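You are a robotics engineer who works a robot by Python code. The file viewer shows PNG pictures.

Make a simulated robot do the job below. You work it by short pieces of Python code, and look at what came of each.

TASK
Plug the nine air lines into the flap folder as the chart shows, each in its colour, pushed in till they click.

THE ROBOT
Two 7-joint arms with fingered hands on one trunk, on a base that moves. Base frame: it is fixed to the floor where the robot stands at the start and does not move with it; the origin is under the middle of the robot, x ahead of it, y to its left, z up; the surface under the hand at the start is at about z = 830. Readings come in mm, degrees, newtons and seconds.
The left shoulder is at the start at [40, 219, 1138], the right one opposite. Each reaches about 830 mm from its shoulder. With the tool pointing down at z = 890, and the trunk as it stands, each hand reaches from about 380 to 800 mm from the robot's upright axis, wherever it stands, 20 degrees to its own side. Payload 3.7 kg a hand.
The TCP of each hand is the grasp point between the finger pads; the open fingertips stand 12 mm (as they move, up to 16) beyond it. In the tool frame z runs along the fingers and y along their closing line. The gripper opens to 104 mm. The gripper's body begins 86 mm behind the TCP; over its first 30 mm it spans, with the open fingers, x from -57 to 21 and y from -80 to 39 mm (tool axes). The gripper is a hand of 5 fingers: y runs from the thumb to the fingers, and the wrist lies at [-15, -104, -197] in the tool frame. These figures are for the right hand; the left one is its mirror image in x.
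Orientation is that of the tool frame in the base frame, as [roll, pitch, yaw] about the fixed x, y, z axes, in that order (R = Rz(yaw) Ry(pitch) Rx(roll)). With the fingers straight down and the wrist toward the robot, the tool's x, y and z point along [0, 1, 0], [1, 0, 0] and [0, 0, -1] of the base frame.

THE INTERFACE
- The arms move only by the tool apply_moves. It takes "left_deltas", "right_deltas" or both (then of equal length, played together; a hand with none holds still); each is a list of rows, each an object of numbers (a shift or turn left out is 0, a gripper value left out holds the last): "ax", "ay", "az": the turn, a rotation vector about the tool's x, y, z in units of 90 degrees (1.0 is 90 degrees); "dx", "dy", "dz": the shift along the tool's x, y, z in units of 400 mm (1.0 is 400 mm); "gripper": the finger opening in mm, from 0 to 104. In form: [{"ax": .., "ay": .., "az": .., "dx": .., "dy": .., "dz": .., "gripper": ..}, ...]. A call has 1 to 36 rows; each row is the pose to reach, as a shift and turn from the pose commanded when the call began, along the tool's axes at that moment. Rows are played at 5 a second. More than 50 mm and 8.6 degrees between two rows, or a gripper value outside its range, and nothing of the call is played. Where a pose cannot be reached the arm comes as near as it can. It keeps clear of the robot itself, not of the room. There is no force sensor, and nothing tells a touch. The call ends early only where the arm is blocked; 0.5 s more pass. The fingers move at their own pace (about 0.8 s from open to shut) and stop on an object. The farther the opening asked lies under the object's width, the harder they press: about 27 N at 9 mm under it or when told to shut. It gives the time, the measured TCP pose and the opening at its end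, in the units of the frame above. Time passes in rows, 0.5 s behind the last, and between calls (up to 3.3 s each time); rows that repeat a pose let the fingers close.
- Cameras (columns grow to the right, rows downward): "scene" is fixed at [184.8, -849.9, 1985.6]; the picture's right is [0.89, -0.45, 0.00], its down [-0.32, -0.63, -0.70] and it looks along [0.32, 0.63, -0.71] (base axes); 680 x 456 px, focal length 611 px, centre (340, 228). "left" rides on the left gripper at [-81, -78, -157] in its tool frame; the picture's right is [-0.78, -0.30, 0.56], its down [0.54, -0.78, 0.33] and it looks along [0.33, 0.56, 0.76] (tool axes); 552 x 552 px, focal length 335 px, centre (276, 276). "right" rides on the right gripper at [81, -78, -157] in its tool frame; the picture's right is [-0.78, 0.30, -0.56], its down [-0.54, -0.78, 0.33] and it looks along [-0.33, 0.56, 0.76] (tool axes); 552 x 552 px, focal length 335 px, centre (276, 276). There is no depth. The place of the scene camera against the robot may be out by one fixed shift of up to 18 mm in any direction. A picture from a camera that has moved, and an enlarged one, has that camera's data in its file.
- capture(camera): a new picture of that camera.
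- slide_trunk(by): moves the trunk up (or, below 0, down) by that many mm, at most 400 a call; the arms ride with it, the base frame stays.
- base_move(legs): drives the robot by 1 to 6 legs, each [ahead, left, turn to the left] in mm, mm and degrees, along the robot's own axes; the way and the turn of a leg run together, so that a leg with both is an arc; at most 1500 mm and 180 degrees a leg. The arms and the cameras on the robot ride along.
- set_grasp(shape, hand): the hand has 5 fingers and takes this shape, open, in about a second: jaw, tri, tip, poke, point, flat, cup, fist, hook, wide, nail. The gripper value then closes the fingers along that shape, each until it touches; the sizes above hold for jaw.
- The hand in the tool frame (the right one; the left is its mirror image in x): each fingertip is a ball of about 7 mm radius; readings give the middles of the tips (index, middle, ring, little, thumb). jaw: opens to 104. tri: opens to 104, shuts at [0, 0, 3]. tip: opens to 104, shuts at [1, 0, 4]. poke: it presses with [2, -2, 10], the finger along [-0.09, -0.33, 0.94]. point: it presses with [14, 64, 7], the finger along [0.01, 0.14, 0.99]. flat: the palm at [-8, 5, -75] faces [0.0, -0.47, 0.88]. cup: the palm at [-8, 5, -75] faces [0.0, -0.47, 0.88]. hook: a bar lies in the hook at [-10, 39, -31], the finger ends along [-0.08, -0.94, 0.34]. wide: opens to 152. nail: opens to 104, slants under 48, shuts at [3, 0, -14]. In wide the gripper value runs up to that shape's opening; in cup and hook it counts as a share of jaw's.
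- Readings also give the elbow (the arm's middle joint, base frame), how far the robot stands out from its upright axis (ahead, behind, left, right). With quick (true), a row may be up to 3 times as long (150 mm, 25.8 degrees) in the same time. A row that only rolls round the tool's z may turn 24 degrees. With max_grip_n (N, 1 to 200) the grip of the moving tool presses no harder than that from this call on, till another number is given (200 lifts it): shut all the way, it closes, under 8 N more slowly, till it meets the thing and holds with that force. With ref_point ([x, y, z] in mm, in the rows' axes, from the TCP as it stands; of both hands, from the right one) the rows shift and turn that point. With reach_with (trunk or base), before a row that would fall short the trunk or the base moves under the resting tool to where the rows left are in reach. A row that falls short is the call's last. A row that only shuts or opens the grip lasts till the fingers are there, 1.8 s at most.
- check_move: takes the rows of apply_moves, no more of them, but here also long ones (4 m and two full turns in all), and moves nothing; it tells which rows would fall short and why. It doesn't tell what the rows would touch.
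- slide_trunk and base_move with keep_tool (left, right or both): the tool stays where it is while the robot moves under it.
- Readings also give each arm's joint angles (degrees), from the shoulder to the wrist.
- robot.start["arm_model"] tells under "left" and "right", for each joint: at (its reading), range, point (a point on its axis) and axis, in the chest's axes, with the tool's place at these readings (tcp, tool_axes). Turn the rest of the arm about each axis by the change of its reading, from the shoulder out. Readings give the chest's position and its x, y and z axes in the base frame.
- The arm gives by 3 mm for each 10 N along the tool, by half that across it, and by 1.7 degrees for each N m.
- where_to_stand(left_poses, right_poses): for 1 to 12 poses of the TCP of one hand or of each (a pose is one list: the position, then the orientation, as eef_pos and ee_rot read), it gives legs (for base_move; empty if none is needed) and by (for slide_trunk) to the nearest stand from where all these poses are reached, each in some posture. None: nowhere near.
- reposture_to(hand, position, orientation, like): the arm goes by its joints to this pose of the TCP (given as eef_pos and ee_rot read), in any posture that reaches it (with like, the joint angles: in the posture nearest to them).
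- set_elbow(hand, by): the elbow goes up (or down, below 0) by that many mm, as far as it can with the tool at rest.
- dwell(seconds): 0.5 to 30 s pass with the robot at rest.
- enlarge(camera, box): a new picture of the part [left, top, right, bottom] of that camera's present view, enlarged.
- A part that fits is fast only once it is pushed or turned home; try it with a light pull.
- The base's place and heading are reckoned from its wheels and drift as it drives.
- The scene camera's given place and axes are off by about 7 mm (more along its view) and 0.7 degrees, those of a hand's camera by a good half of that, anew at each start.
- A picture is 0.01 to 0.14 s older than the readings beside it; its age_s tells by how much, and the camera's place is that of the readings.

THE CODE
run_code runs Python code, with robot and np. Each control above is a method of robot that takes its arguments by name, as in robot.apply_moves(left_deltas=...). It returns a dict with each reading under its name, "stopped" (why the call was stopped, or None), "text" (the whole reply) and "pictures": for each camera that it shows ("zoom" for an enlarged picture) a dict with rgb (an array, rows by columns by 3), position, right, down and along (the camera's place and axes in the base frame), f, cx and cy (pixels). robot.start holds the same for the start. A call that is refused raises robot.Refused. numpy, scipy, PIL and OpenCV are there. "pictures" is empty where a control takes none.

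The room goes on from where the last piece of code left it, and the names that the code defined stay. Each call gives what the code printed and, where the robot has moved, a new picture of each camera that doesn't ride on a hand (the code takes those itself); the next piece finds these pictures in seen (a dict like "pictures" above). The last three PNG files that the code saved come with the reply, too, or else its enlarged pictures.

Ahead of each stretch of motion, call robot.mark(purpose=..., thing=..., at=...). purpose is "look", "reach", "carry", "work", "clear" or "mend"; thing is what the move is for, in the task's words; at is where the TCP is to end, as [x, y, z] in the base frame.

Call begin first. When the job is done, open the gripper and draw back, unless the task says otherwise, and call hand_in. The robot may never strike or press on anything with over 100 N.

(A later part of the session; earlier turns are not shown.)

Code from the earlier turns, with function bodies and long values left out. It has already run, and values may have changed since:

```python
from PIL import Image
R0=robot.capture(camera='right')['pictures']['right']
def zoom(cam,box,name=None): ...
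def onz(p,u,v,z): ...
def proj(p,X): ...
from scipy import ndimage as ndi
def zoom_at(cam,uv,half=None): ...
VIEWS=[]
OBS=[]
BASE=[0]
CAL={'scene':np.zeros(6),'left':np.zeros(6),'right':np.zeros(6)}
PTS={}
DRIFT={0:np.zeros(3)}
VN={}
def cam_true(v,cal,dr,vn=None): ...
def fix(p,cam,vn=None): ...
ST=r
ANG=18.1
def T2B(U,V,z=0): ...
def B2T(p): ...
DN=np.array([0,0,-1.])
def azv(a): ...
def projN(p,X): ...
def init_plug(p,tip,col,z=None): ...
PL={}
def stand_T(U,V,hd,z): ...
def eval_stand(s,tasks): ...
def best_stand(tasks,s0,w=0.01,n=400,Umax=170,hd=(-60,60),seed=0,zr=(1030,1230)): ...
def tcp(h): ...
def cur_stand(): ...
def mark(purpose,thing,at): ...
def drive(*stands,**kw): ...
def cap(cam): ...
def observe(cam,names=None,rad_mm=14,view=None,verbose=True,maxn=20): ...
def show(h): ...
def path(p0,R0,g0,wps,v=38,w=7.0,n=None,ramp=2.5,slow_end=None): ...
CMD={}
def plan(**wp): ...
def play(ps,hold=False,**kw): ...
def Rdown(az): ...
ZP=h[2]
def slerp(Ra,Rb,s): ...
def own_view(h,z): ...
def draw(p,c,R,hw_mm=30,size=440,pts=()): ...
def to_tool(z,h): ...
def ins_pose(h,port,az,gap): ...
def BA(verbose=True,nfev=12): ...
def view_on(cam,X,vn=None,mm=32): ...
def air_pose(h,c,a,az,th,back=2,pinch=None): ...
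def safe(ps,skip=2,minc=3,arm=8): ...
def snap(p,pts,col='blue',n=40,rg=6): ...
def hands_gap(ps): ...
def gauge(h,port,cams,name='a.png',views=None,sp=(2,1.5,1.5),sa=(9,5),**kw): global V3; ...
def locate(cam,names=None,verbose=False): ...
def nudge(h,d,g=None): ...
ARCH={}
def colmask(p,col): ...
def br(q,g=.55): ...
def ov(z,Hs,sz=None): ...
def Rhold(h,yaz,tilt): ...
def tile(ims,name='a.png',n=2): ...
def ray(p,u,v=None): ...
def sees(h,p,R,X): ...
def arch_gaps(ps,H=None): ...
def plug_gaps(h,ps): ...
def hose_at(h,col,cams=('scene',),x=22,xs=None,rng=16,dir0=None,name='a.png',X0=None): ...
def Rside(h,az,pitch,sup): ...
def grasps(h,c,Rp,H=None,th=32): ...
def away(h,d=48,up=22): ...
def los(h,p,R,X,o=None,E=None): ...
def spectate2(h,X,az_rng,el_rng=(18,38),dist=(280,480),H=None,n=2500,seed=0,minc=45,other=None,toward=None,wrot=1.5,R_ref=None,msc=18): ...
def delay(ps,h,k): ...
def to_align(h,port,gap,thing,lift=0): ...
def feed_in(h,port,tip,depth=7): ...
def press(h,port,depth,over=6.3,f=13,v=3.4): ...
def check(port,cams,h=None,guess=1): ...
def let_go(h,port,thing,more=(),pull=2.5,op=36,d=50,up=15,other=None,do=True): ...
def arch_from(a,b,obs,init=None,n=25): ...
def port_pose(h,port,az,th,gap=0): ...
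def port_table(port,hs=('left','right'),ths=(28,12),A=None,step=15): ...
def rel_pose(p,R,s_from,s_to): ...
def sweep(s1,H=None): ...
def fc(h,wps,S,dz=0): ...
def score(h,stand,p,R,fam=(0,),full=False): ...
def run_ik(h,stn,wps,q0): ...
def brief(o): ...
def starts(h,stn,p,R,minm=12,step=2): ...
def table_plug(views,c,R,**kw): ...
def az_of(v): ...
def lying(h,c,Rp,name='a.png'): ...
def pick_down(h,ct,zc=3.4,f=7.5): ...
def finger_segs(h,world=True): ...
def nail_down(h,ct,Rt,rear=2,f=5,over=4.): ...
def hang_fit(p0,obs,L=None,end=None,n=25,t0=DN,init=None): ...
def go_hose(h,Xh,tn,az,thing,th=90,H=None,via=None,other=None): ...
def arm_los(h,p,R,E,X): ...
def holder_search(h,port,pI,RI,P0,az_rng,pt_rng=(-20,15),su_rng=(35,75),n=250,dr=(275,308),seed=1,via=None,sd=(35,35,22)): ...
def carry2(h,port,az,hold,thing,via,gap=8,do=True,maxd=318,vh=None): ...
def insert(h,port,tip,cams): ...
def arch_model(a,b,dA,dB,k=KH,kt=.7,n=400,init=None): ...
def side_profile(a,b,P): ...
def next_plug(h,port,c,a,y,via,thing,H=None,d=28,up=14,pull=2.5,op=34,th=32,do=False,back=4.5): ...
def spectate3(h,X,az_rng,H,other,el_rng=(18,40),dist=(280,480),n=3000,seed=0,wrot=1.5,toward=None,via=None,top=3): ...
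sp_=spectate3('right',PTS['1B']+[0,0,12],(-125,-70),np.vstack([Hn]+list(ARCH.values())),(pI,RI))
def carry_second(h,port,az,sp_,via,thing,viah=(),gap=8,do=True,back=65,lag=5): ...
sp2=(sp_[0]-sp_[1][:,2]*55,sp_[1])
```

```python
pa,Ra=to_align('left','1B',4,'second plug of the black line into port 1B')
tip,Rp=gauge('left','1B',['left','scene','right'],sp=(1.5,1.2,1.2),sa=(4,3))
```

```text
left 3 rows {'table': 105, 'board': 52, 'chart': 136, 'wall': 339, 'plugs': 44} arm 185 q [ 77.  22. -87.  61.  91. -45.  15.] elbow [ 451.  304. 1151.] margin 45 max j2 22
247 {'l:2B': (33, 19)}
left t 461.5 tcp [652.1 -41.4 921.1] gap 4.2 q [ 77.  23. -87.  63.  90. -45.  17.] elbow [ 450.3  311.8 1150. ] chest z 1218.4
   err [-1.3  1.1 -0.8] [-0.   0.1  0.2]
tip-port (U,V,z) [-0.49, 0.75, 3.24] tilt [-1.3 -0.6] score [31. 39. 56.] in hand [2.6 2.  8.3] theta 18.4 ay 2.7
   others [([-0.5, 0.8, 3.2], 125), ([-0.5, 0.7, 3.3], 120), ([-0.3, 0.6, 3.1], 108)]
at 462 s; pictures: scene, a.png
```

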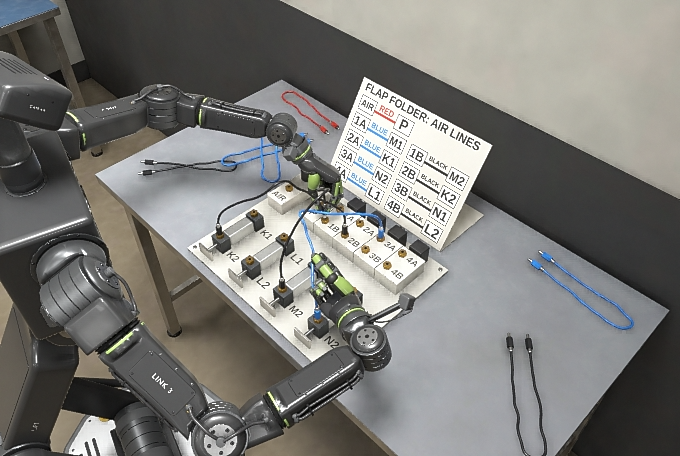

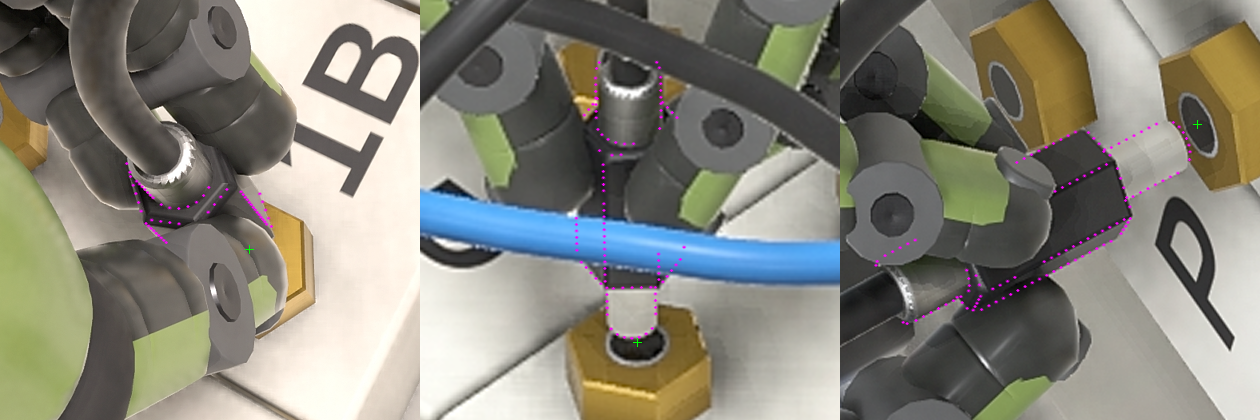

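```python
def insert(h,port,tip,cams,over=6.0,f=13):
    feed_in(h,port,tip);tip,Rp=gauge(h,port,cams,sp=(2,.7,.7),sa=(3,3),name='b.png');e=tip-PTS[port]
    if e[2]>-2.5 or np.hypot(*e[:2])>1.3 or np.degrees(np.arccos(-Rp[2,0]))>4: print('NOT PRESSED');return tip,Rp
    press(h,port,min(-e[2],6.5),over=over,f=f);check(port,cams,h)
insert('left','1B',tip,['left','scene','right'])
```

```text
tcp [652.4 -44.2 913.2] lag [-1.5 -1.   1.5] tips [-9.0, 5.5, 4.0] [9.4, 11.7, 3.5] [1.0, -11.5, 2.8]
tip-port (U,V,z) [-0.1, -0.27, -3.91] tilt [-1.7  1.5] score [30. 41. 55.] in hand [3.1 1.7 7.3] theta 19.7 ay 0.9
   others [([0.4, 0.6, -4.1], 124), ([0.9, 1.8, -4.9], 103), ([0.4, 0.8, -4.3], 103)]
tcp [653.1 -43.3 905.8] lag [ 0.7  0.4 10.2] tips [-9.0, 5.5, 4.0] [9.5, 10.8, 2.1] [0.8, -11.2, 3.7]
left sees ['1A', '4A', 'M1'] corr [3.12, 3.13, 0.25, -0.7, 0.64, 0.0] maxres px 1.38
1B gap 3.6 tilt [-1.7  2.7] score [16. 25. 43.] [np.float64(3.5), np.float64(3.0)]
at 464 s; pictures: scene, b.png, a.png
```

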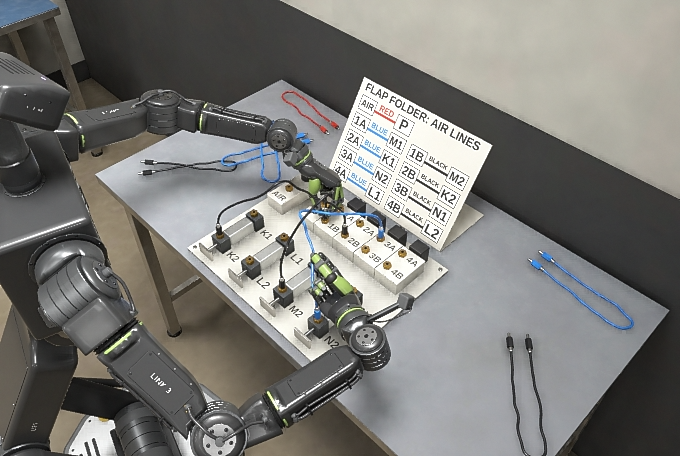

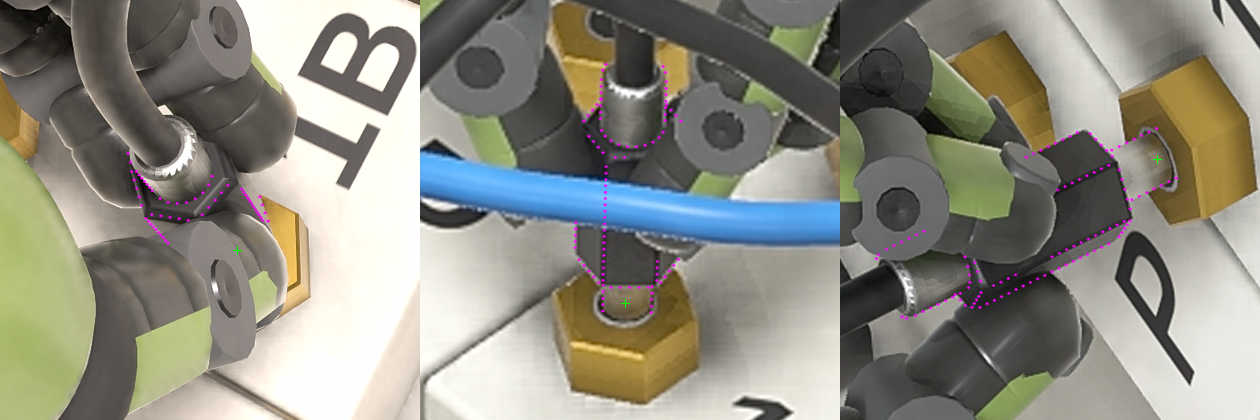

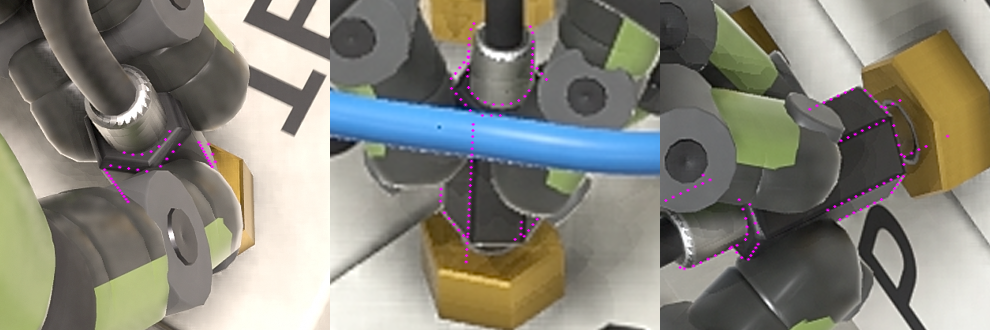

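```python
nudge('left',azv(122+ANG)*2.2);a,b=tcp('left');print(B2T(a),B2T(a-CMD['left'][0]),ST['left_fingertips'][0],ST['left_fingertips'][4])
check('1B',['scene','right'],'left',guess=2)
```

```text
[652.2 -42.5 902.5] [ 1.  -0.6  6.9] [-9.0, 5.5, 4.0] [0.8, -11.2, 3.7]
1B gap -0.48 tilt [-1.5  0.9] score [35. 39.] [np.float64(-0.5), np.float64(-0.9)]
at 465 s; pictures: scene, a.png
```

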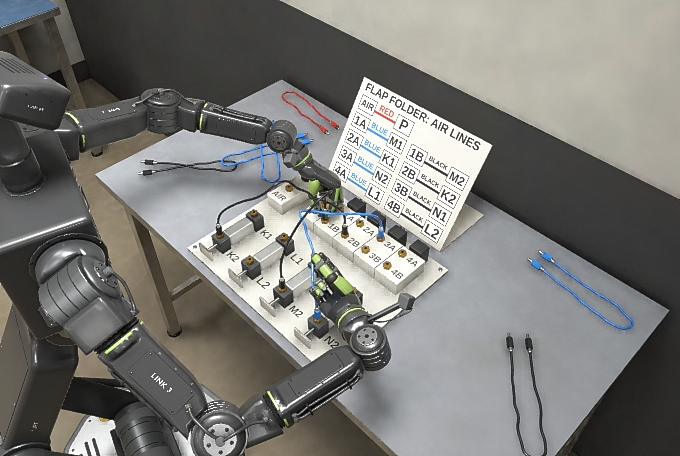

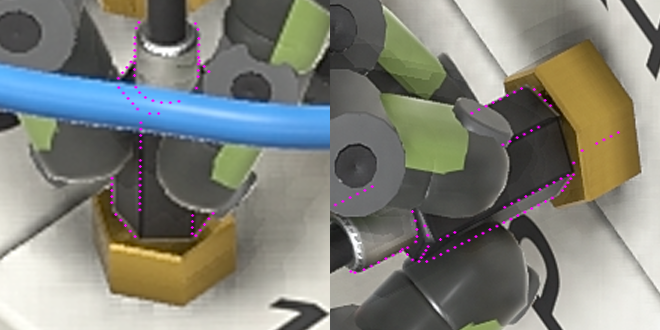

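```python
def drop_bad(th=.6):
    """remove port observations that a located view can't explain"""
    bad=[]
    for i,(vi,n,uv,s) in enumerate(OBS):
        v=VIEWS[vi]
        if v['cam']=='scene' or vi not in VN: continue
        o,R=cam_true(v,CAL[v['cam']],DRIFT[v['base']],VN[vi]);q=(PTS[n]-o)@R
        if np.linalg.norm(276+v['f']*q[:2]/q[2]-uv)>th: bad.append(vi)
    OBS[:]=[o for o in OBS if o[0] not in set(bad)];print('dropped views',sorted(set(bad)))
drop_bad()
a,R=away('left',50,15)
ps=let_go('left','1B','black line 1B-M2',more=[(T2B(700,110,1040),slerp(R,Rhold('left',-40,20),.7),36,28),(T2B(690,230,1050),Rhold('left',-40,20),40,28)])
check('1B',['scene','right'])
sf=fix(dict(zoom('scene',[230,150,420,330]),base=BASE[0]),'scene');rf=fix(cap('right'),'right',locate('right'));lf=fix(cap('left'),'left',locate('left'))
tile([br(sf,.8),br(rf,.8),br(lf,.8)],'b.png',2)
```

```text
dropped views [117]
left 22 rows {'table': 83, 'board': 30, 'chart': 111, 'wall': 311, 'plugs': 40} arm 178 q [ 82.  69. -84.  96.  85. -32.   3.] elbow [ 341.  528. 1207.] margin 44 max j2 69
244 {'l:2B': (21, 19)}
left t 471.5 tcp [ 686.5  231.2 1048.8] gap 40.1 q [ 83.  70. -85.  98.  83. -32.   6.] elbow [ 336.6  534.6 1204.6] chest z 1219.0
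   err [-3.5  1.2 -1.2] [-0.1 -0.1  0.3]
1B gap -0.3 tilt [0.4 0. ] score [58. 77.] [np.float64(-0.2), np.float64(-0.4)]
at 472 s; pictures: scene, a.png, b.png
```

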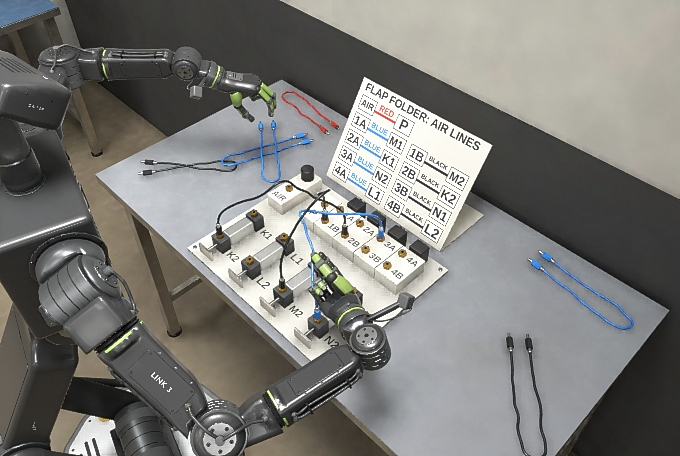

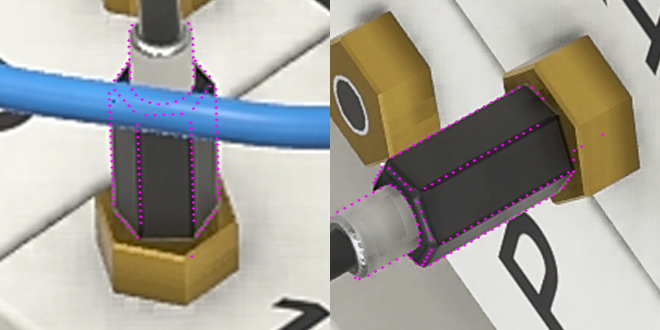

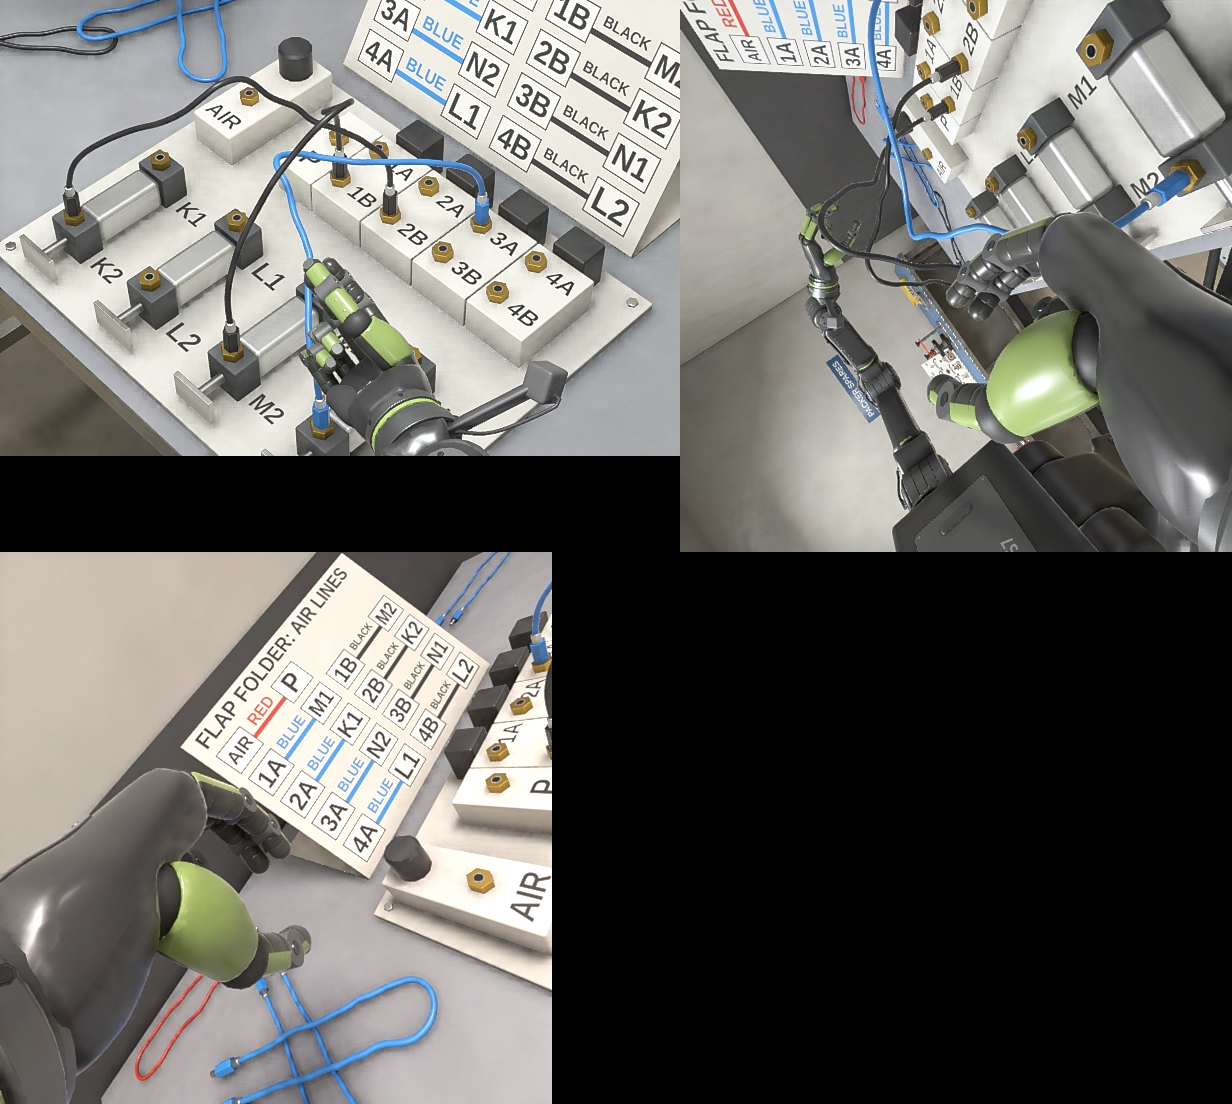

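```python
ARCH['1B']=arch_from('M2','1B',[(sf,[(232,322),(229,290),(238,245),(255,200),(280,160),(310,125),(335,106),(352,102),(338,112),(333,125),(338,148)]),(rf,[(240,117),(215,137),(200,172),(170,186),(143,205),(148,226),(185,252),(230,262),(280,268)])],init=[arch_model('M2','1B',34,-25),arch_model('M2','1B',0,1)])
za=fix(dict(zoom('scene',[212,112,326,188]),base=BASE[0]),'scene');tile([ov(sf,list(ARCH.values())),ov(rf,list(ARCH.values()))],'b.png',2);tile([br(za,.9).resize((1360,912),Image.BICUBIC)],'a.png',1)
for pt in ('M1','1A'): port_table(pt,ths=(28,18))
```

```text
M2 1B cost [63, 63] [[434, -133, 957], [451, -128, 993], [474, -124, 1025], [501, -126, 1054], [529, -132, 1082], [565, -140, 1097], [590, -126, 1075], [598, -104, 1043], [608, -79, 1015], [630, -58, 989], [649, -46, 957]]
M1 left 28 -210:-24 -195:-21 -180:-35 -165:-21 -150:-14 -135:-13 -120:-38 -105:-33 -90:-3 -75:2 -60:-10 -45:-19 -30:-23 -15:-19 0:-23 15:-10
M1 left 18 -210:-21 -195:-37 -180:-34 -165:-36 -150:-30 -135:-41 -120:-44 -105:-19 -90:-16 -75:-14 -60:-24 -45:-20 -30:-20 -15:-26 0:-14 15:-1
M1 right 28 -15:-30 0:-11 15:-21 30:-20 45:-16 60:-20 75:-23 90:-5 105:16 120:10 135:8 150:4 165:-7 180:-11 195:-22 210:-22
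M1 right 18 -15:-46 0:-24 15:-14 30:-23 45:-23 60:-24 75:-18 90:-9 105:6 120:8 135:7 150:1 165:-8 180:-16 195:-15 210:-22
1A left 28 -210:35 -195:44 -180:47 -165:44 -150:41 -135:36 -120:27 -105:19 -90:11!8 -75:-2!5 -60:-21!7 -45:-56!12 -30:-36 -15:-50!4 0:-39!-5 15:-14!0
1A left 18 -210:33 -195:39 -180:47 -165:44 -150:41 -135:33 -120:24 -105:16 -90:4!7 -75:-5!6 -60:-27!10 -45:-29 -30:-35 -15:-45!5 0:-17!-3 15:-8!1
1A right 28 -15:-6!0 0:-17!-5 15:-14!4 30:-25!5 45:-57!11 60:-38!7 75:-53!5 90:-35!9 105:1 120:16 135:31 150:41 165:44 180:47 195:44 210:39
1A right 18 -15:-8!1 0:-4!-3 15:-1!6 30:-6 45:-24 60:-31!10 75:-30!6 90:-47!8 105:-22 120:10 135:24 150:25 165:39 180:47 195:44 210:36
at 472 s; pictures: b.png, a.png
```

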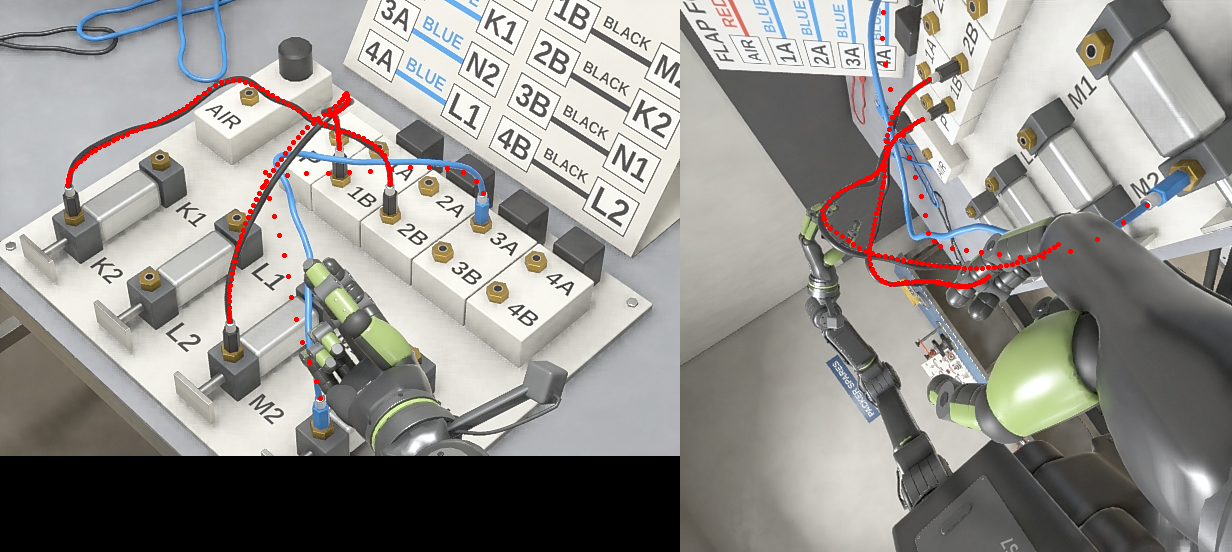

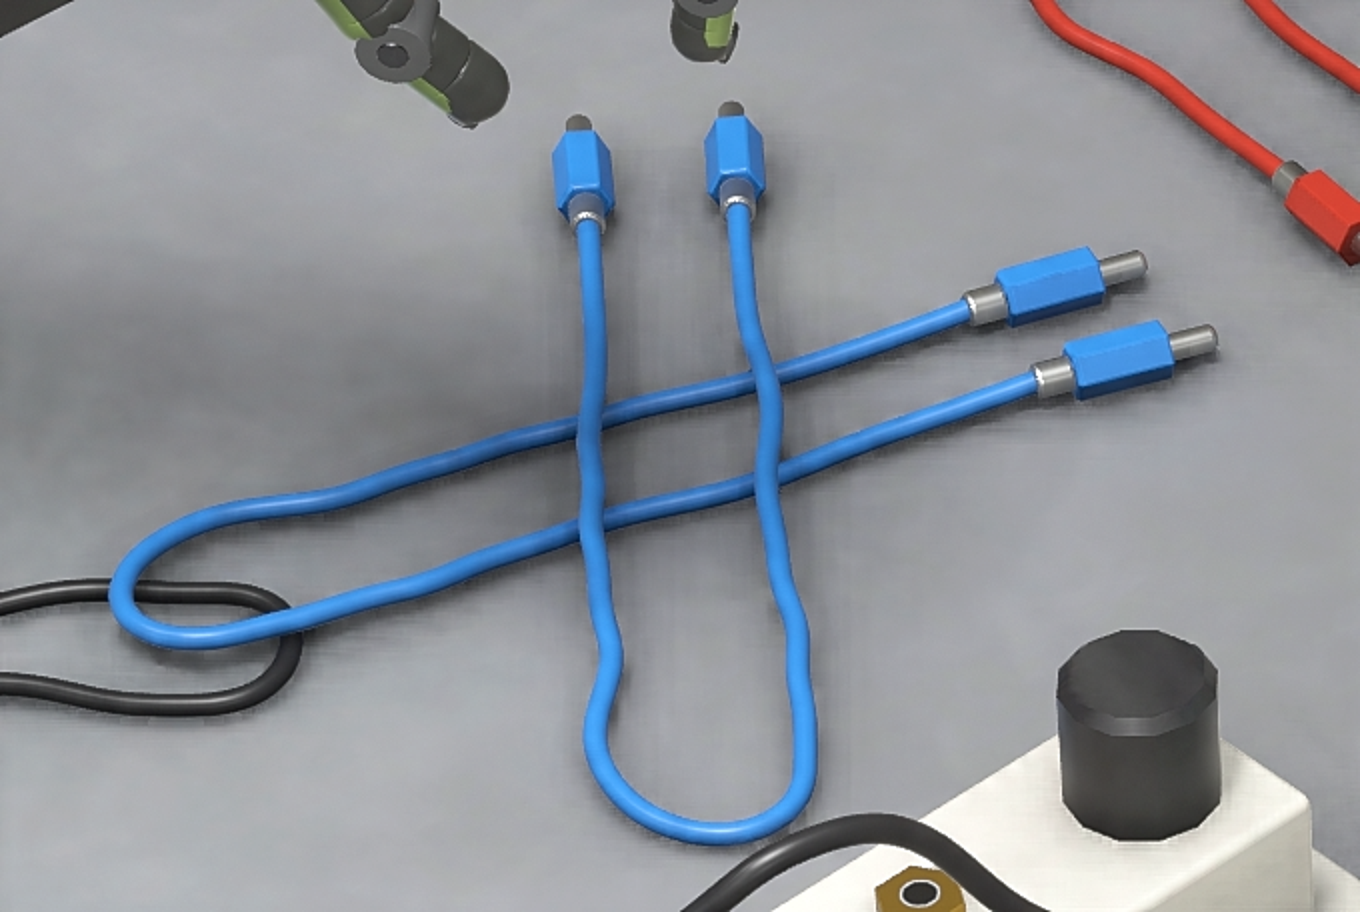

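```python
for nm,tp,cl in (('BD1',(578,122),(588,222)),('BD2',(731,108),(738,208)),('BC1',(1143,262),(968,308)),('BC2',(1214,337),(1038,380))):
    c,R=init_plug(za,np.array(tp)/2,np.array(cl)/2);PL[nm]=table_plug([za],c,R);print(nm,B2T(PL[nm][0]),az_of(PL[nm][1][:,0]))
tile([draw(za,*PL[k],size=380) for k in ('BD1','BD2','BC1','BC2')],'a.png',4)
ARCH['3A']=arch_from('3A','N2',[(sf,[(483,196),(478,175),(455,163),(410,162),(360,160),(310,155),(283,156),(280,172),(295,205),(305,250),(309,320),(316,365),(321,400)]),(rf,[(196,5),(196,60),(200,110),(212,160),(225,200),(237,235),(265,234),(300,229),(325,231)]),(rf,[(432,232),(455,212),(475,197)])],init=[ARCH['3A']])
c,Rp=PL['BD1'];pk=('left',[(c-[0,0,14],Rdown(az_of(Rp[:,0])-90))],(0,))
tM1=('right',[port_pose('right','M1',a,28) for a in (105,115)],(0,));t1A=('left',[port_pose('left','1A',a,22) for a in (-140,-155,-170)],(0,))
hl=('left',[(T2B(580,-90,1340),Rside('left',a,20,0)) for a in (-75,-60,-45)],(0,));pn=('right',[(T2B(570,-110,1200),Rside('right',a,0,20)) for a in (90,105,120)],(0,))
gA=('right',[air_pose('right',T2B(540,210,950),DN,a,32,4) for a in (90,105,120)],(0,));hl0=('left',[(T2B(540,210,1420),Rside('left',a,20,0)) for a in (-75,-60,-45)],(0,))
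s0=cur_stand()
print('all',best_stand([pk,tM1,t1A,hl,pn,gA,hl0],s0,n=400,w=.015,zr=(1100,1260)))
print('pick',best_stand([pk],s0,n=200,w=.03,zr=(1100,1260)));print('ins',best_stand([tM1,t1A,hl,pn],s0,n=300,w=.015,zr=(1100,1260)))
```

```text
BD1 [830.4 435.9 827.5] 53.5
BD2 [863.  412.2 827.5] 51.8
BC1 [886.8 314.6 827.5] -20.5
BC2 [878.7 279.2 827.5] -22.6
3A N2 cost [109] [[694, -182, 955], [664, -172, 978], [630, -160, 997], [597, -142, 1009], [566, -116, 1016], [534, -98, 1023], [512, -129, 1025], [495, -162, 1009], [474, -192, 992], [450, -220, 978], [431, -246, 956]]
all (array([ 135.1,  162.9,  -14.5, 1175.7]), array([24., 45., 31., 25., 45., 40., 23.]))
pick (array([ 143. ,  129.7,  -27.5, 1201.7]), array([37.]))
ins (array([  53.2,   -1.3,  -20.2, 1121.4]), array([52., 36., 36., 49.]))
at 472 s; pictures: a.png
```

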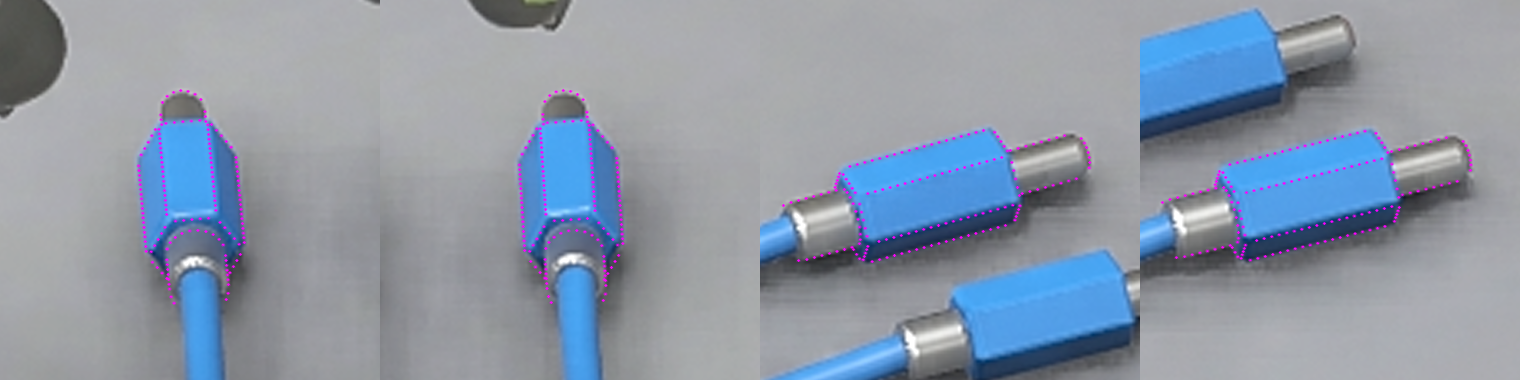

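```python
zh=ZP-6.7+9.9;X1=onz(za,766/2,378/2,zh);X2=onz(za,767/2,478/2,zh);cl=PL['BD2'][0]-PL['BD2'][1][:,0]*23;print(B2T(X1),B2T(X2),np.linalg.norm(X1-cl),np.linalg.norm(X2-cl),az_of(X1-X2))
Xp=(X1+X2)/2;ya=az_of(X1-X2)-90
pk=('left',[(Xp+[0,0,1.5],Rdown(ya))],(0,))
hi=('left',[(T2B(600,-60,1470),Rhold('left',a,t)) for a in (-65,-50) for t in (55,70)],(0,));hl=('left',[(T2B(570,-130,1200),Rhold('left',a,t)) for a in (-65,-50) for t in (45,60)],(0,))
t1A=('right',[port_pose('right','1A',a,22) for a in (145,160,175)],(0,));aB=azv(30+ANG)*.8+DN*.6
gB=('right',[air_pose('right',T2B(660,-75,1150),aB,a,32,4) for a in (100,120)],(0,));gA=('right',[air_pose('right',T2B(540,-250,1080),DN,a,32,4) for a in (100,120)],(0,))
TK=[pk,hi,hl,tM1,t1A,gB,gA];print(np.round(eval_stand(s0,TK)));print('all',best_stand(TK,s0,n=400,w=.02,zr=(1100,1260)))
```

```text
[807.3 334.5 830.7] [780.9 303.3 830.7] 72.77895934599329 113.47449993038416 49.7
[-99.  54.  42.  61. -99.  43.  49.]
all (array([ 151.6,   89.7,   -3.6, 1199.7]), array([35., 47., 33., 30., 33., 38., 30.]))
at 472 s; pictures: none, as the robot has not moved
```

```python
S1=(150,88,-4);stn0=stand_T(*cur_stand());stn1=stand_T(*S1,1218);ql=np.array(ST['left_joint angles']);qr=np.array(ST['right_joint angles'])
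RA_=port_pose('right','M1',110,32)[1];waitR=(T2B(560,-360,1130),RA_);pR=rel_pose(*waitR,S1,s0);print(B2T(pR[0]))
oR=run_ik('right',stn0,[pR],qr);seqR=[(T2B(540,-250,1080),RA_),(T2B(535,-175,1000),RA_),port_pose('right','M1',108,28),(T2B(560,-230,1050),RA_),air_pose('right',T2B(660,-75,1150),aB,115,32,4),(T2B(720,-45,1050),port_pose('right','1A',160,28)[1]),port_pose('right','1A',160,20)]
print('right',brief(oR),'|',brief(run_ik('right',stn1,seqR,oR[-1][0])))
pL=rel_pose(*tcp('left'),s0,S1);print(B2T(pL[0]));RH=Rhold('left',-55,60)
seqL=[pL,(Xp+[0,0,1.5],Rdown(ya)),(T2B(770,330,1150),Rhold('left',-42,25)),(T2B(680,200,1420),Rhold('left',-50,55)),(T2B(590,-60,1480),RH),(T2B(560,-230,1440),RH),(T2B(565,-160,1200),RH),(T2B(570,-130,1200),RH),(T2B(560,60,1200),RH)]
print('left',brief(run_ik('left',stn1,seqL,ql)))
for q in starts('left',stn0,*tcp('left'),10,2): print(q.round().astype(int),brief(run_ik('left',stn1,seqL,q)))
```

```text
[ 362.6 -435.  1130. ]
right [64,10,E1132] | [64,17,E1090] [61,28,E1045] [53,27,E1004] [58,28,E1073] [56,34,E978] [29,12,E1199] [12,14,E1092]
[ 750.6  355.8 1048.8]
left [70,46,E1205] [68,48,E1125] [63,55,E1219] [65,42,E1275] [58,37,E1362] [20,17,E1358] [9,19,E1181] [15,25,E1181] [55,3,E1187]
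[ 104   69 -112   98   88  -23    7] [68,34,E1245] [66,33,E1151] [64,42,E1250] [66,42,E1308] [60,35,E1406] [23,20,E1399] [9,21,E1233] [15,25,E1233] [56,3,E1224]
[ 64  68 -61  98  78 -39   4] [67,46,E1170] [66,48,E1096] [60,57,E1184] [62,42,E1240] [53,37,E1319] [15,14,E1319] [7,15,E1132] [13,25,E1133] [54,3,E1153]
[ 42  57 -28  98  70 -54  -2] [57,46,E1099] [55,48,E1054] [50,49,E1126] [50,42,E1189] [39,31,E1266] [6,8,E1269] [3,9,E1072] [9,25,E1073] [49,3,E1104]
[ 35  44  -8  98  61 -68  -9] [43,46,E1042] [42,47,E1030] [39,37,E1090] [39,37,E1165] [27,23,E1235] [-2,2,E1236] [0,3,E1036] [5,25,E1035] [44,3,E1066]
[ 35  29   6  98  51 -81 -19] [29,33,E1004] [28,34,E1012] [28,26,E1067] [28,24,E1156] [14,12,E1211] [-12,1,E1230] [-1,2,E1028] [4,24,E1027] [43,3,E1057]
[ 38  15  18  98  39 -92 -30] [15,22,E991] [14,23,E1003] [16,15,E1062] [15,12,E1166] [0,1,E1196] [-22,1,E1230] [-1,2,E1028] [4,24,E1027] [43,3,E1057]
at 472 s; pictures: none, as the robot has not moved
```

```python
waitR=(T2B(600,-370,1140),RA_);pR=rel_pose(*waitR,S1,s0);ps=plan(right=[(*pR,34,30)]);ok=safe(ps);print(arch_gaps(ps))
if ok:
    mark('reach','blue air line 1A-M1',Xp);play(ps)
    if sweep(S1)>25:
        drive(S1);CMD.clear();show('left');show('right');l=observe('left');r_=observe('right');BA();tile([br(l,.8),br(r_,.8)],'a.png',2)
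```

```text
right 18 rows {'table': 174, 'board': 125, 'chart': 398, 'wall': 587, 'plugs': 91} arm 195 q [  60.   59.  -15.   65.   96. -103.  -10.] elbow [ 109. -439. 1150.] margin 8 max j2 58
{}
right t 475.7 tcp [ 399.7 -454.3 1140.3] gap 35.3 q [  59.   60.  -16.   65.   99. -101.  -11.] elbow [ 102.4 -441.1 1157.3] chest z 1221.7
   err [-0.2 -1.8  0.3] [ 0.3 -0.1 -0.1]
sweep room/arch/forearm {'left': [163, 250, 321], 'right': [236, 223, 236]}
legs [[102.1, 22.1, 11.0]] -> [ 147.7   87.1   -3.8 1221.3]
left t 477.6 tcp [ 749.4  356.7 1047.9] gap 40.1 q [ 83.  70. -85.  98.  83. -31.   6.] elbow [ 347.4  586.7 1208.2] chest z 1221.3
right t 477.6 tcp [ 600.5 -369.6 1140.5] gap 35.2 q [  59.   60.  -16.   66.   99. -101.  -11.] elbow [ 305.6 -416.4 1154.3] chest z 1221.3
left []
right [('1A', (-0.5, -0.9)), ('4A', (-0.6, -1.3)), ('3B', (-0.5, -1.2)), ('4B', (-0.6, -1.4)), ('P', (-0.5, -0.9)), ('L1', (-0.3, -1.0)), ('M1', (-0.3, -1.2)), ('N1', (-0.3, -1.6)), ('AIR', (-0.5, -0.8))]
BA cost 256.2 n 1577 h [882.2 882.2 827.6] {'scene': [-12.9, 0.99, -7.93, -0.5, -0.24, -0.14], 'left': [-0.2, -1.27, -1.01, 0.29, 0.12, -0.06], 'right': [-4.09, -1.46, 2.65, -0.12, 0.14, 0.38]} drift [3.89, 2.08, -0.21] last vn [[-0.2, -0.4, -0.3, 0.0, 0.1, -0.1], [0.0, 0.0, 0.1, -0.0, 0.0, -0.0]] maxres 2.0
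at 478 s; pictures: scene, a.png
```

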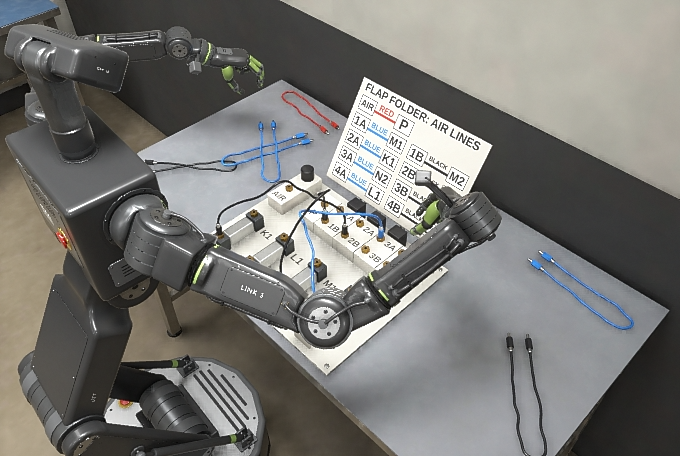

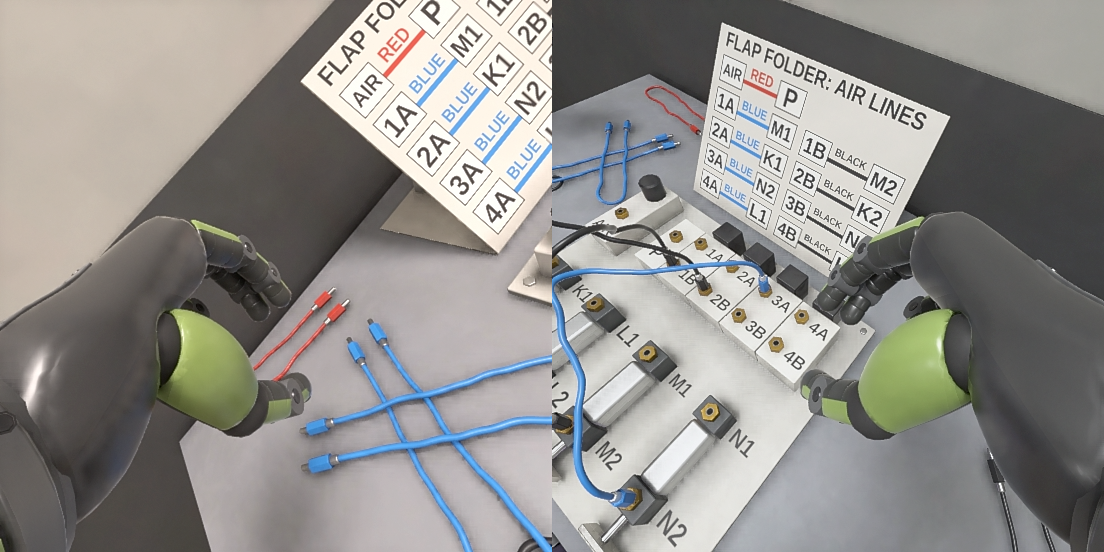

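```python
Rg=Rdown(ya);pg=Xp+[0,0,1.5];ps=plan(left=[(pg+[0,0,85],slerp(tcp('left')[1],Rg,.8),24,34),(pg+[0,0,28],Rg,20,22)]);ok=safe(ps)
if ok: play(ps)
p,R=tcp('left');xt,dt=hose_at('left','blue',('scene',),X0=R.T@(Xp-p),rng=5);print(B2T(p+R@xt),'table',ZP-6.7,ST['left_fingertips'])
```

```text
left 10 rows {'table': 44, 'board': 123, 'chart': 148, 'wall': 222, 'plugs': 304} arm 209 q [ 71.  42. -87.  58. 101. -40. -29.] elbow [ 455.  481. 1141.] margin 47 max j2 69
left t 480.6 tcp [794.2 319.5 862.2] gap 19.1 q [ 70.  42. -86.  59. 100. -41. -29.] elbow [ 450.9  485.4 1139.5] chest z 1220.5
   err [0.2 0.7 2. ] [-0.3  0.  -0.1]
hose at y,z [ 0.7 34.4] slopes [ 0. -0.] score [40. 49.]
[794.4 318.5 827.8] table 820.9111108157166 [[-9.2, 16.4, 3.6], [9.5, 16.9, 3.6], [25.4, -6.7, -54.6], [36.5, -8.4, -61.6], [-0.5, -17.7, 3.0]]
at 481 s; pictures: scene, a.png
```

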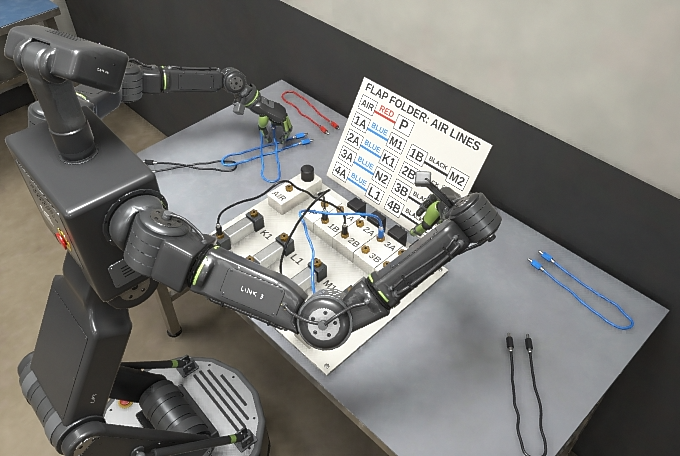

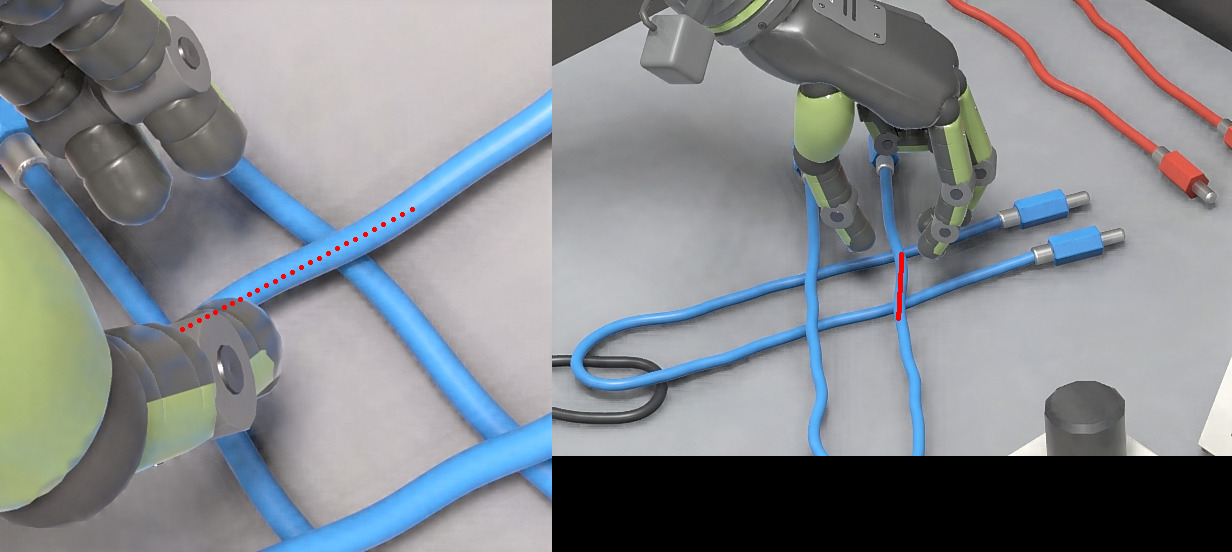

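```python
zo=own_view('left',zoom_at('left',proj(own_view('left',R0),R.T@(Xp-p)),80))
def at_z(z,uv,zz): o,d=ray(z,*uv);return o+d*(zz-o[2])/d[2]
for uv in ((255,197),(315,238),(380,285),(430,360),(60,212),(145,305),(240,465)): print(uv,at_z(zo,uv,xt[2]+6.4).round(1))
```

```text
(255, 197) [ 1.8 21.1 40.8]
(315, 238) [-6.8  7.  40.8]
(380, 285) [-15.   -7.3  40.8]
(430, 360) [-17.9 -23.4  40.8]
(60, 212) [47.8 43.2 40.8]
(145, 305) [33.8 13.1 40.8]
(240, 465) [ 24.5 -24.5  40.8]
at 481 s; pictures: 2272_zoom.png
```

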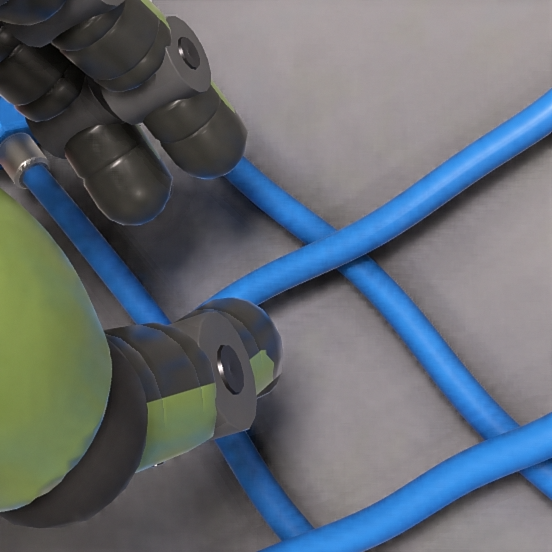

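```python
xt2,dt2=hose_at('left','blue',('scene',),X0=np.array([-30,0,34.5]),rng=5);print(B2T(p+R@xt2),dt2)
```

```text
hose at y,z [ 1.1 34.9] slopes [-0.1 -0.1] score [52. 50.]
[775.6 295.8 827.4] [ 1.  -0.1 -0.1]
at 481 s; pictures: a.png
```

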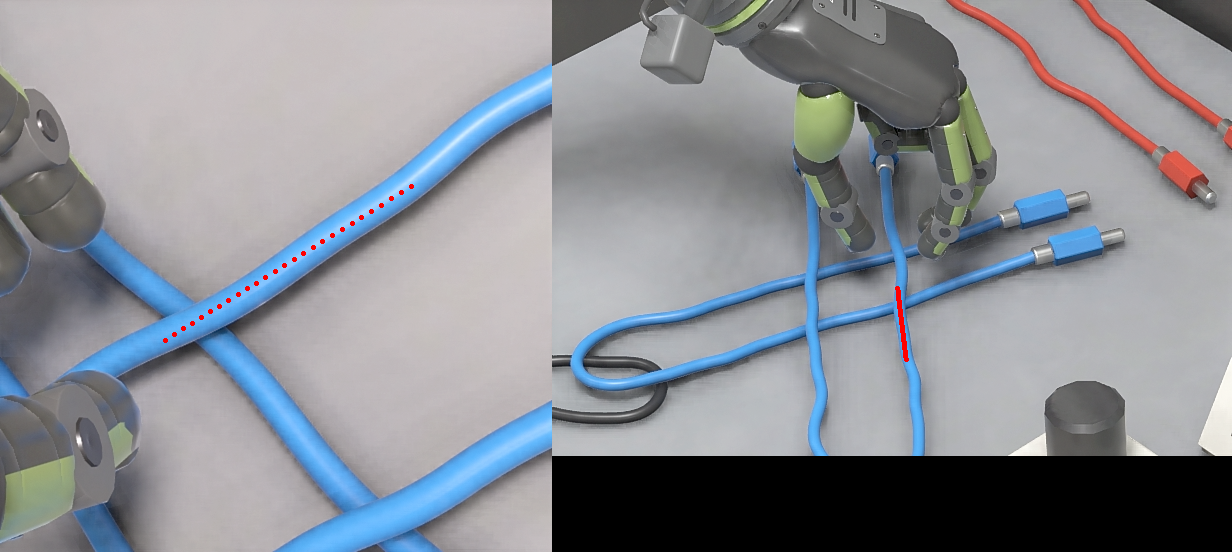

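```python
def depth_on(zo,zs,pts,col,zr):
    D=ndi.gaussian_filter(ndi.distance_transform_edt(colmask(zs,col)).astype(np.float32),1.2);P=snap(zo,np.array(pts,float),col,12,10);zz=np.arange(*zr,.1);S=[]
    for z_ in zz:
        uv=projN(zs,np.array([at_z(zo,u,z_) for u in P]));S.append(ndi.map_coordinates(D,[uv[:,1]-.5,uv[:,0]-.5],order=1).sum())
    S=np.array(S);w=np.maximum(S-.8*S.max(),0);return float(w@zz/w.sum())
zs=to_tool(view_on('scene',p),'left');print('lower hose centre z',depth_on(zo,zs,[(390,297),(430,360),(470,412)],'blue',(34,50)),depth_on(zo,zs,[(255,197),(300,228)],'blue',(34,50)),depth_on(zo,zs,[(235,455),(275,512)],'blue',(34,50)))
```

```text
lower hose centre z 39.01420548652744 38.92055584636965 38.29788860937004
at 481 s; pictures: 2277_zoom.png
```

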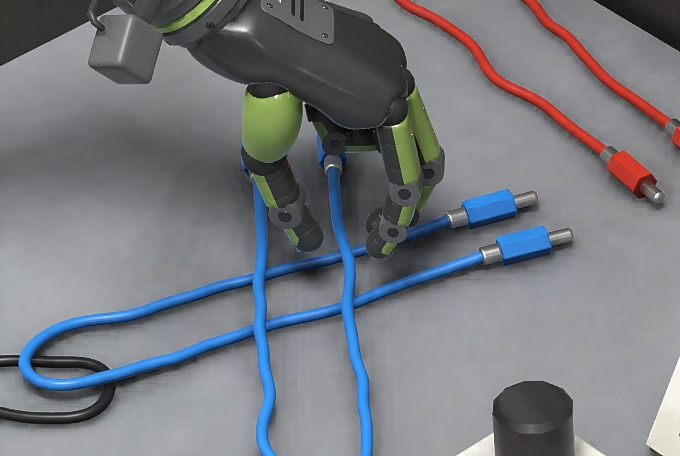

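```python
q=p+R@np.array([-32,1.0,31.0]);ps=plan(left=[(q-R[:,2]*16,R,20,18),(q,R,18,8)]);ps['left']+=[(q,R,18),(q,R,0)];play(ps,hold=True,max_grip_n=6);print(ST['left_fingertips'])
zo=own_view('left',zoom_at('left',proj(own_view('left',R0),np.array([-5,0,3.])),60));tile([br(zo,.7),br(view_on('scene',q),.7)],'a.png',2)
```

```text
left t 483.3 tcp [775.9 293.4 833.6] gap 0.0 q [ 69.  42. -90.  64.  96. -35. -22.] elbow [ 449.   485.1 1133.6] chest z 1221.8
   err [ 1.7 -1.   2.2] [ 0.  -0.2  0.1]
[[-9.6, 4.8, 5.2], [7.3, 4.2, 5.2], [25.4, -6.7, -54.6], [36.5, -8.4, -61.6], [-0.4, -13.8, 5.4]]
at 484 s; pictures: scene, a.png
```

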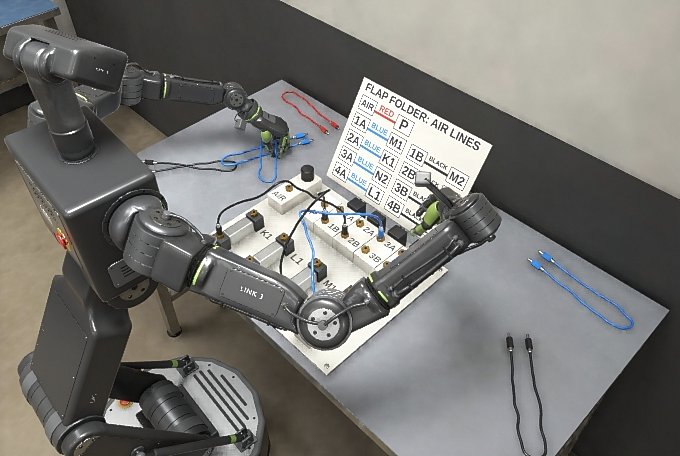

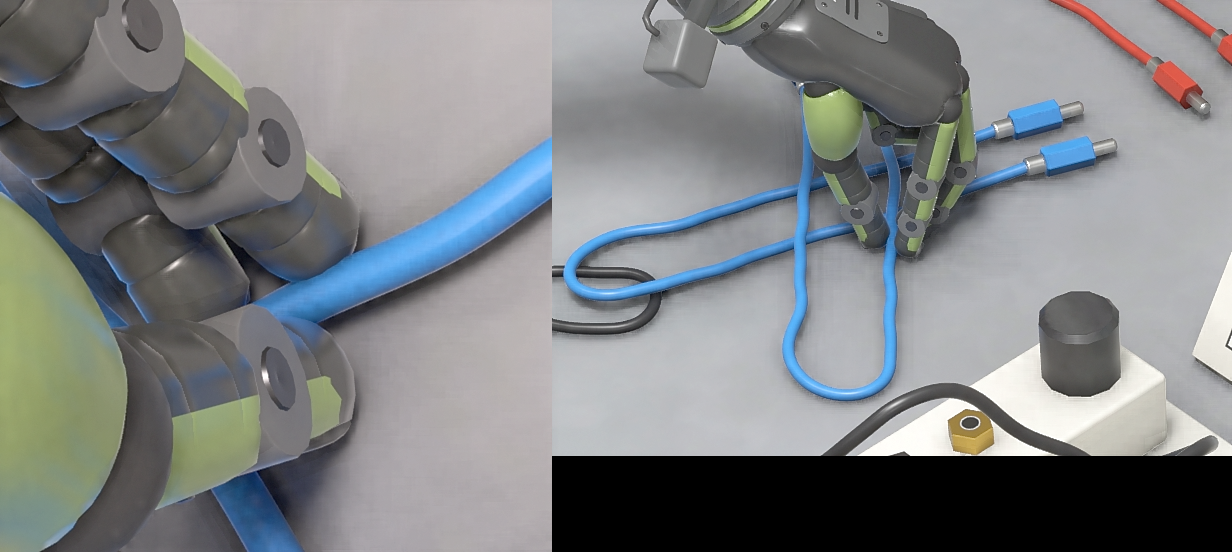

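```python
mark('carry','blue air line 1A-M1',T2B(570,-240,1440))
play({'left':[(q+[0,0,d_],R,0) for d_ in (3,7,13,21,29,37,45)]});print(ST['left_fingertips'])
pl,Rl=tcp('left');RH=Rhold('left',-58,62);PH=T2B(585,-235,1450)
w=[(T2B(790,345,1000),Rhold('left',-40,10),0,20),(T2B(790,370,1170),Rhold('left',-42,28),0,22),(T2B(740,270,1370),Rhold('left',-48,50),0,24),(T2B(680,60,1465),Rhold('left',-54,60),0,24),(T2B(635,-130,1470),RH,0,22),(PH,RH,0,16)]
ps=plan(left=w,ramp=4);ok=safe(ps,skip=5);print(hands_gap(ps));Ar=np.array([a+[0,0,-350] for a,_,_ in ps['left']]);print([int(np.linalg.norm(Ar[:,None]-A[None],axis=2).min()) for A in ARCH.values()])
```

```text
left t 485.5 tcp [773.8 294.  875.1] gap 0.0 q [ 73.  45. -90.  70.  93. -39. -17.] elbow [ 445.8  497.5 1152.6] chest z 1221.8
   err [-0.4 -0.4 -1.3] [-0.  -0.1  0.1]
[[-9.6, 4.8, 5.2], [8.6, 5.0, 4.8], [24.6, -4.7, -66.6], [37.0, -5.3, -70.6], [-0.4, -12.1, 4.7]]
left 55 rows {'table': 64, 'board': 129, 'chart': 157, 'wall': 233, 'plugs': 283} arm 224 q [110.  -5. -68.  80.  30. -40.  67.] elbow [ 494.  232. 1337.] margin 17 max j2 63
187
[114, 109, 56]
at 486 s; pictures: scene
```

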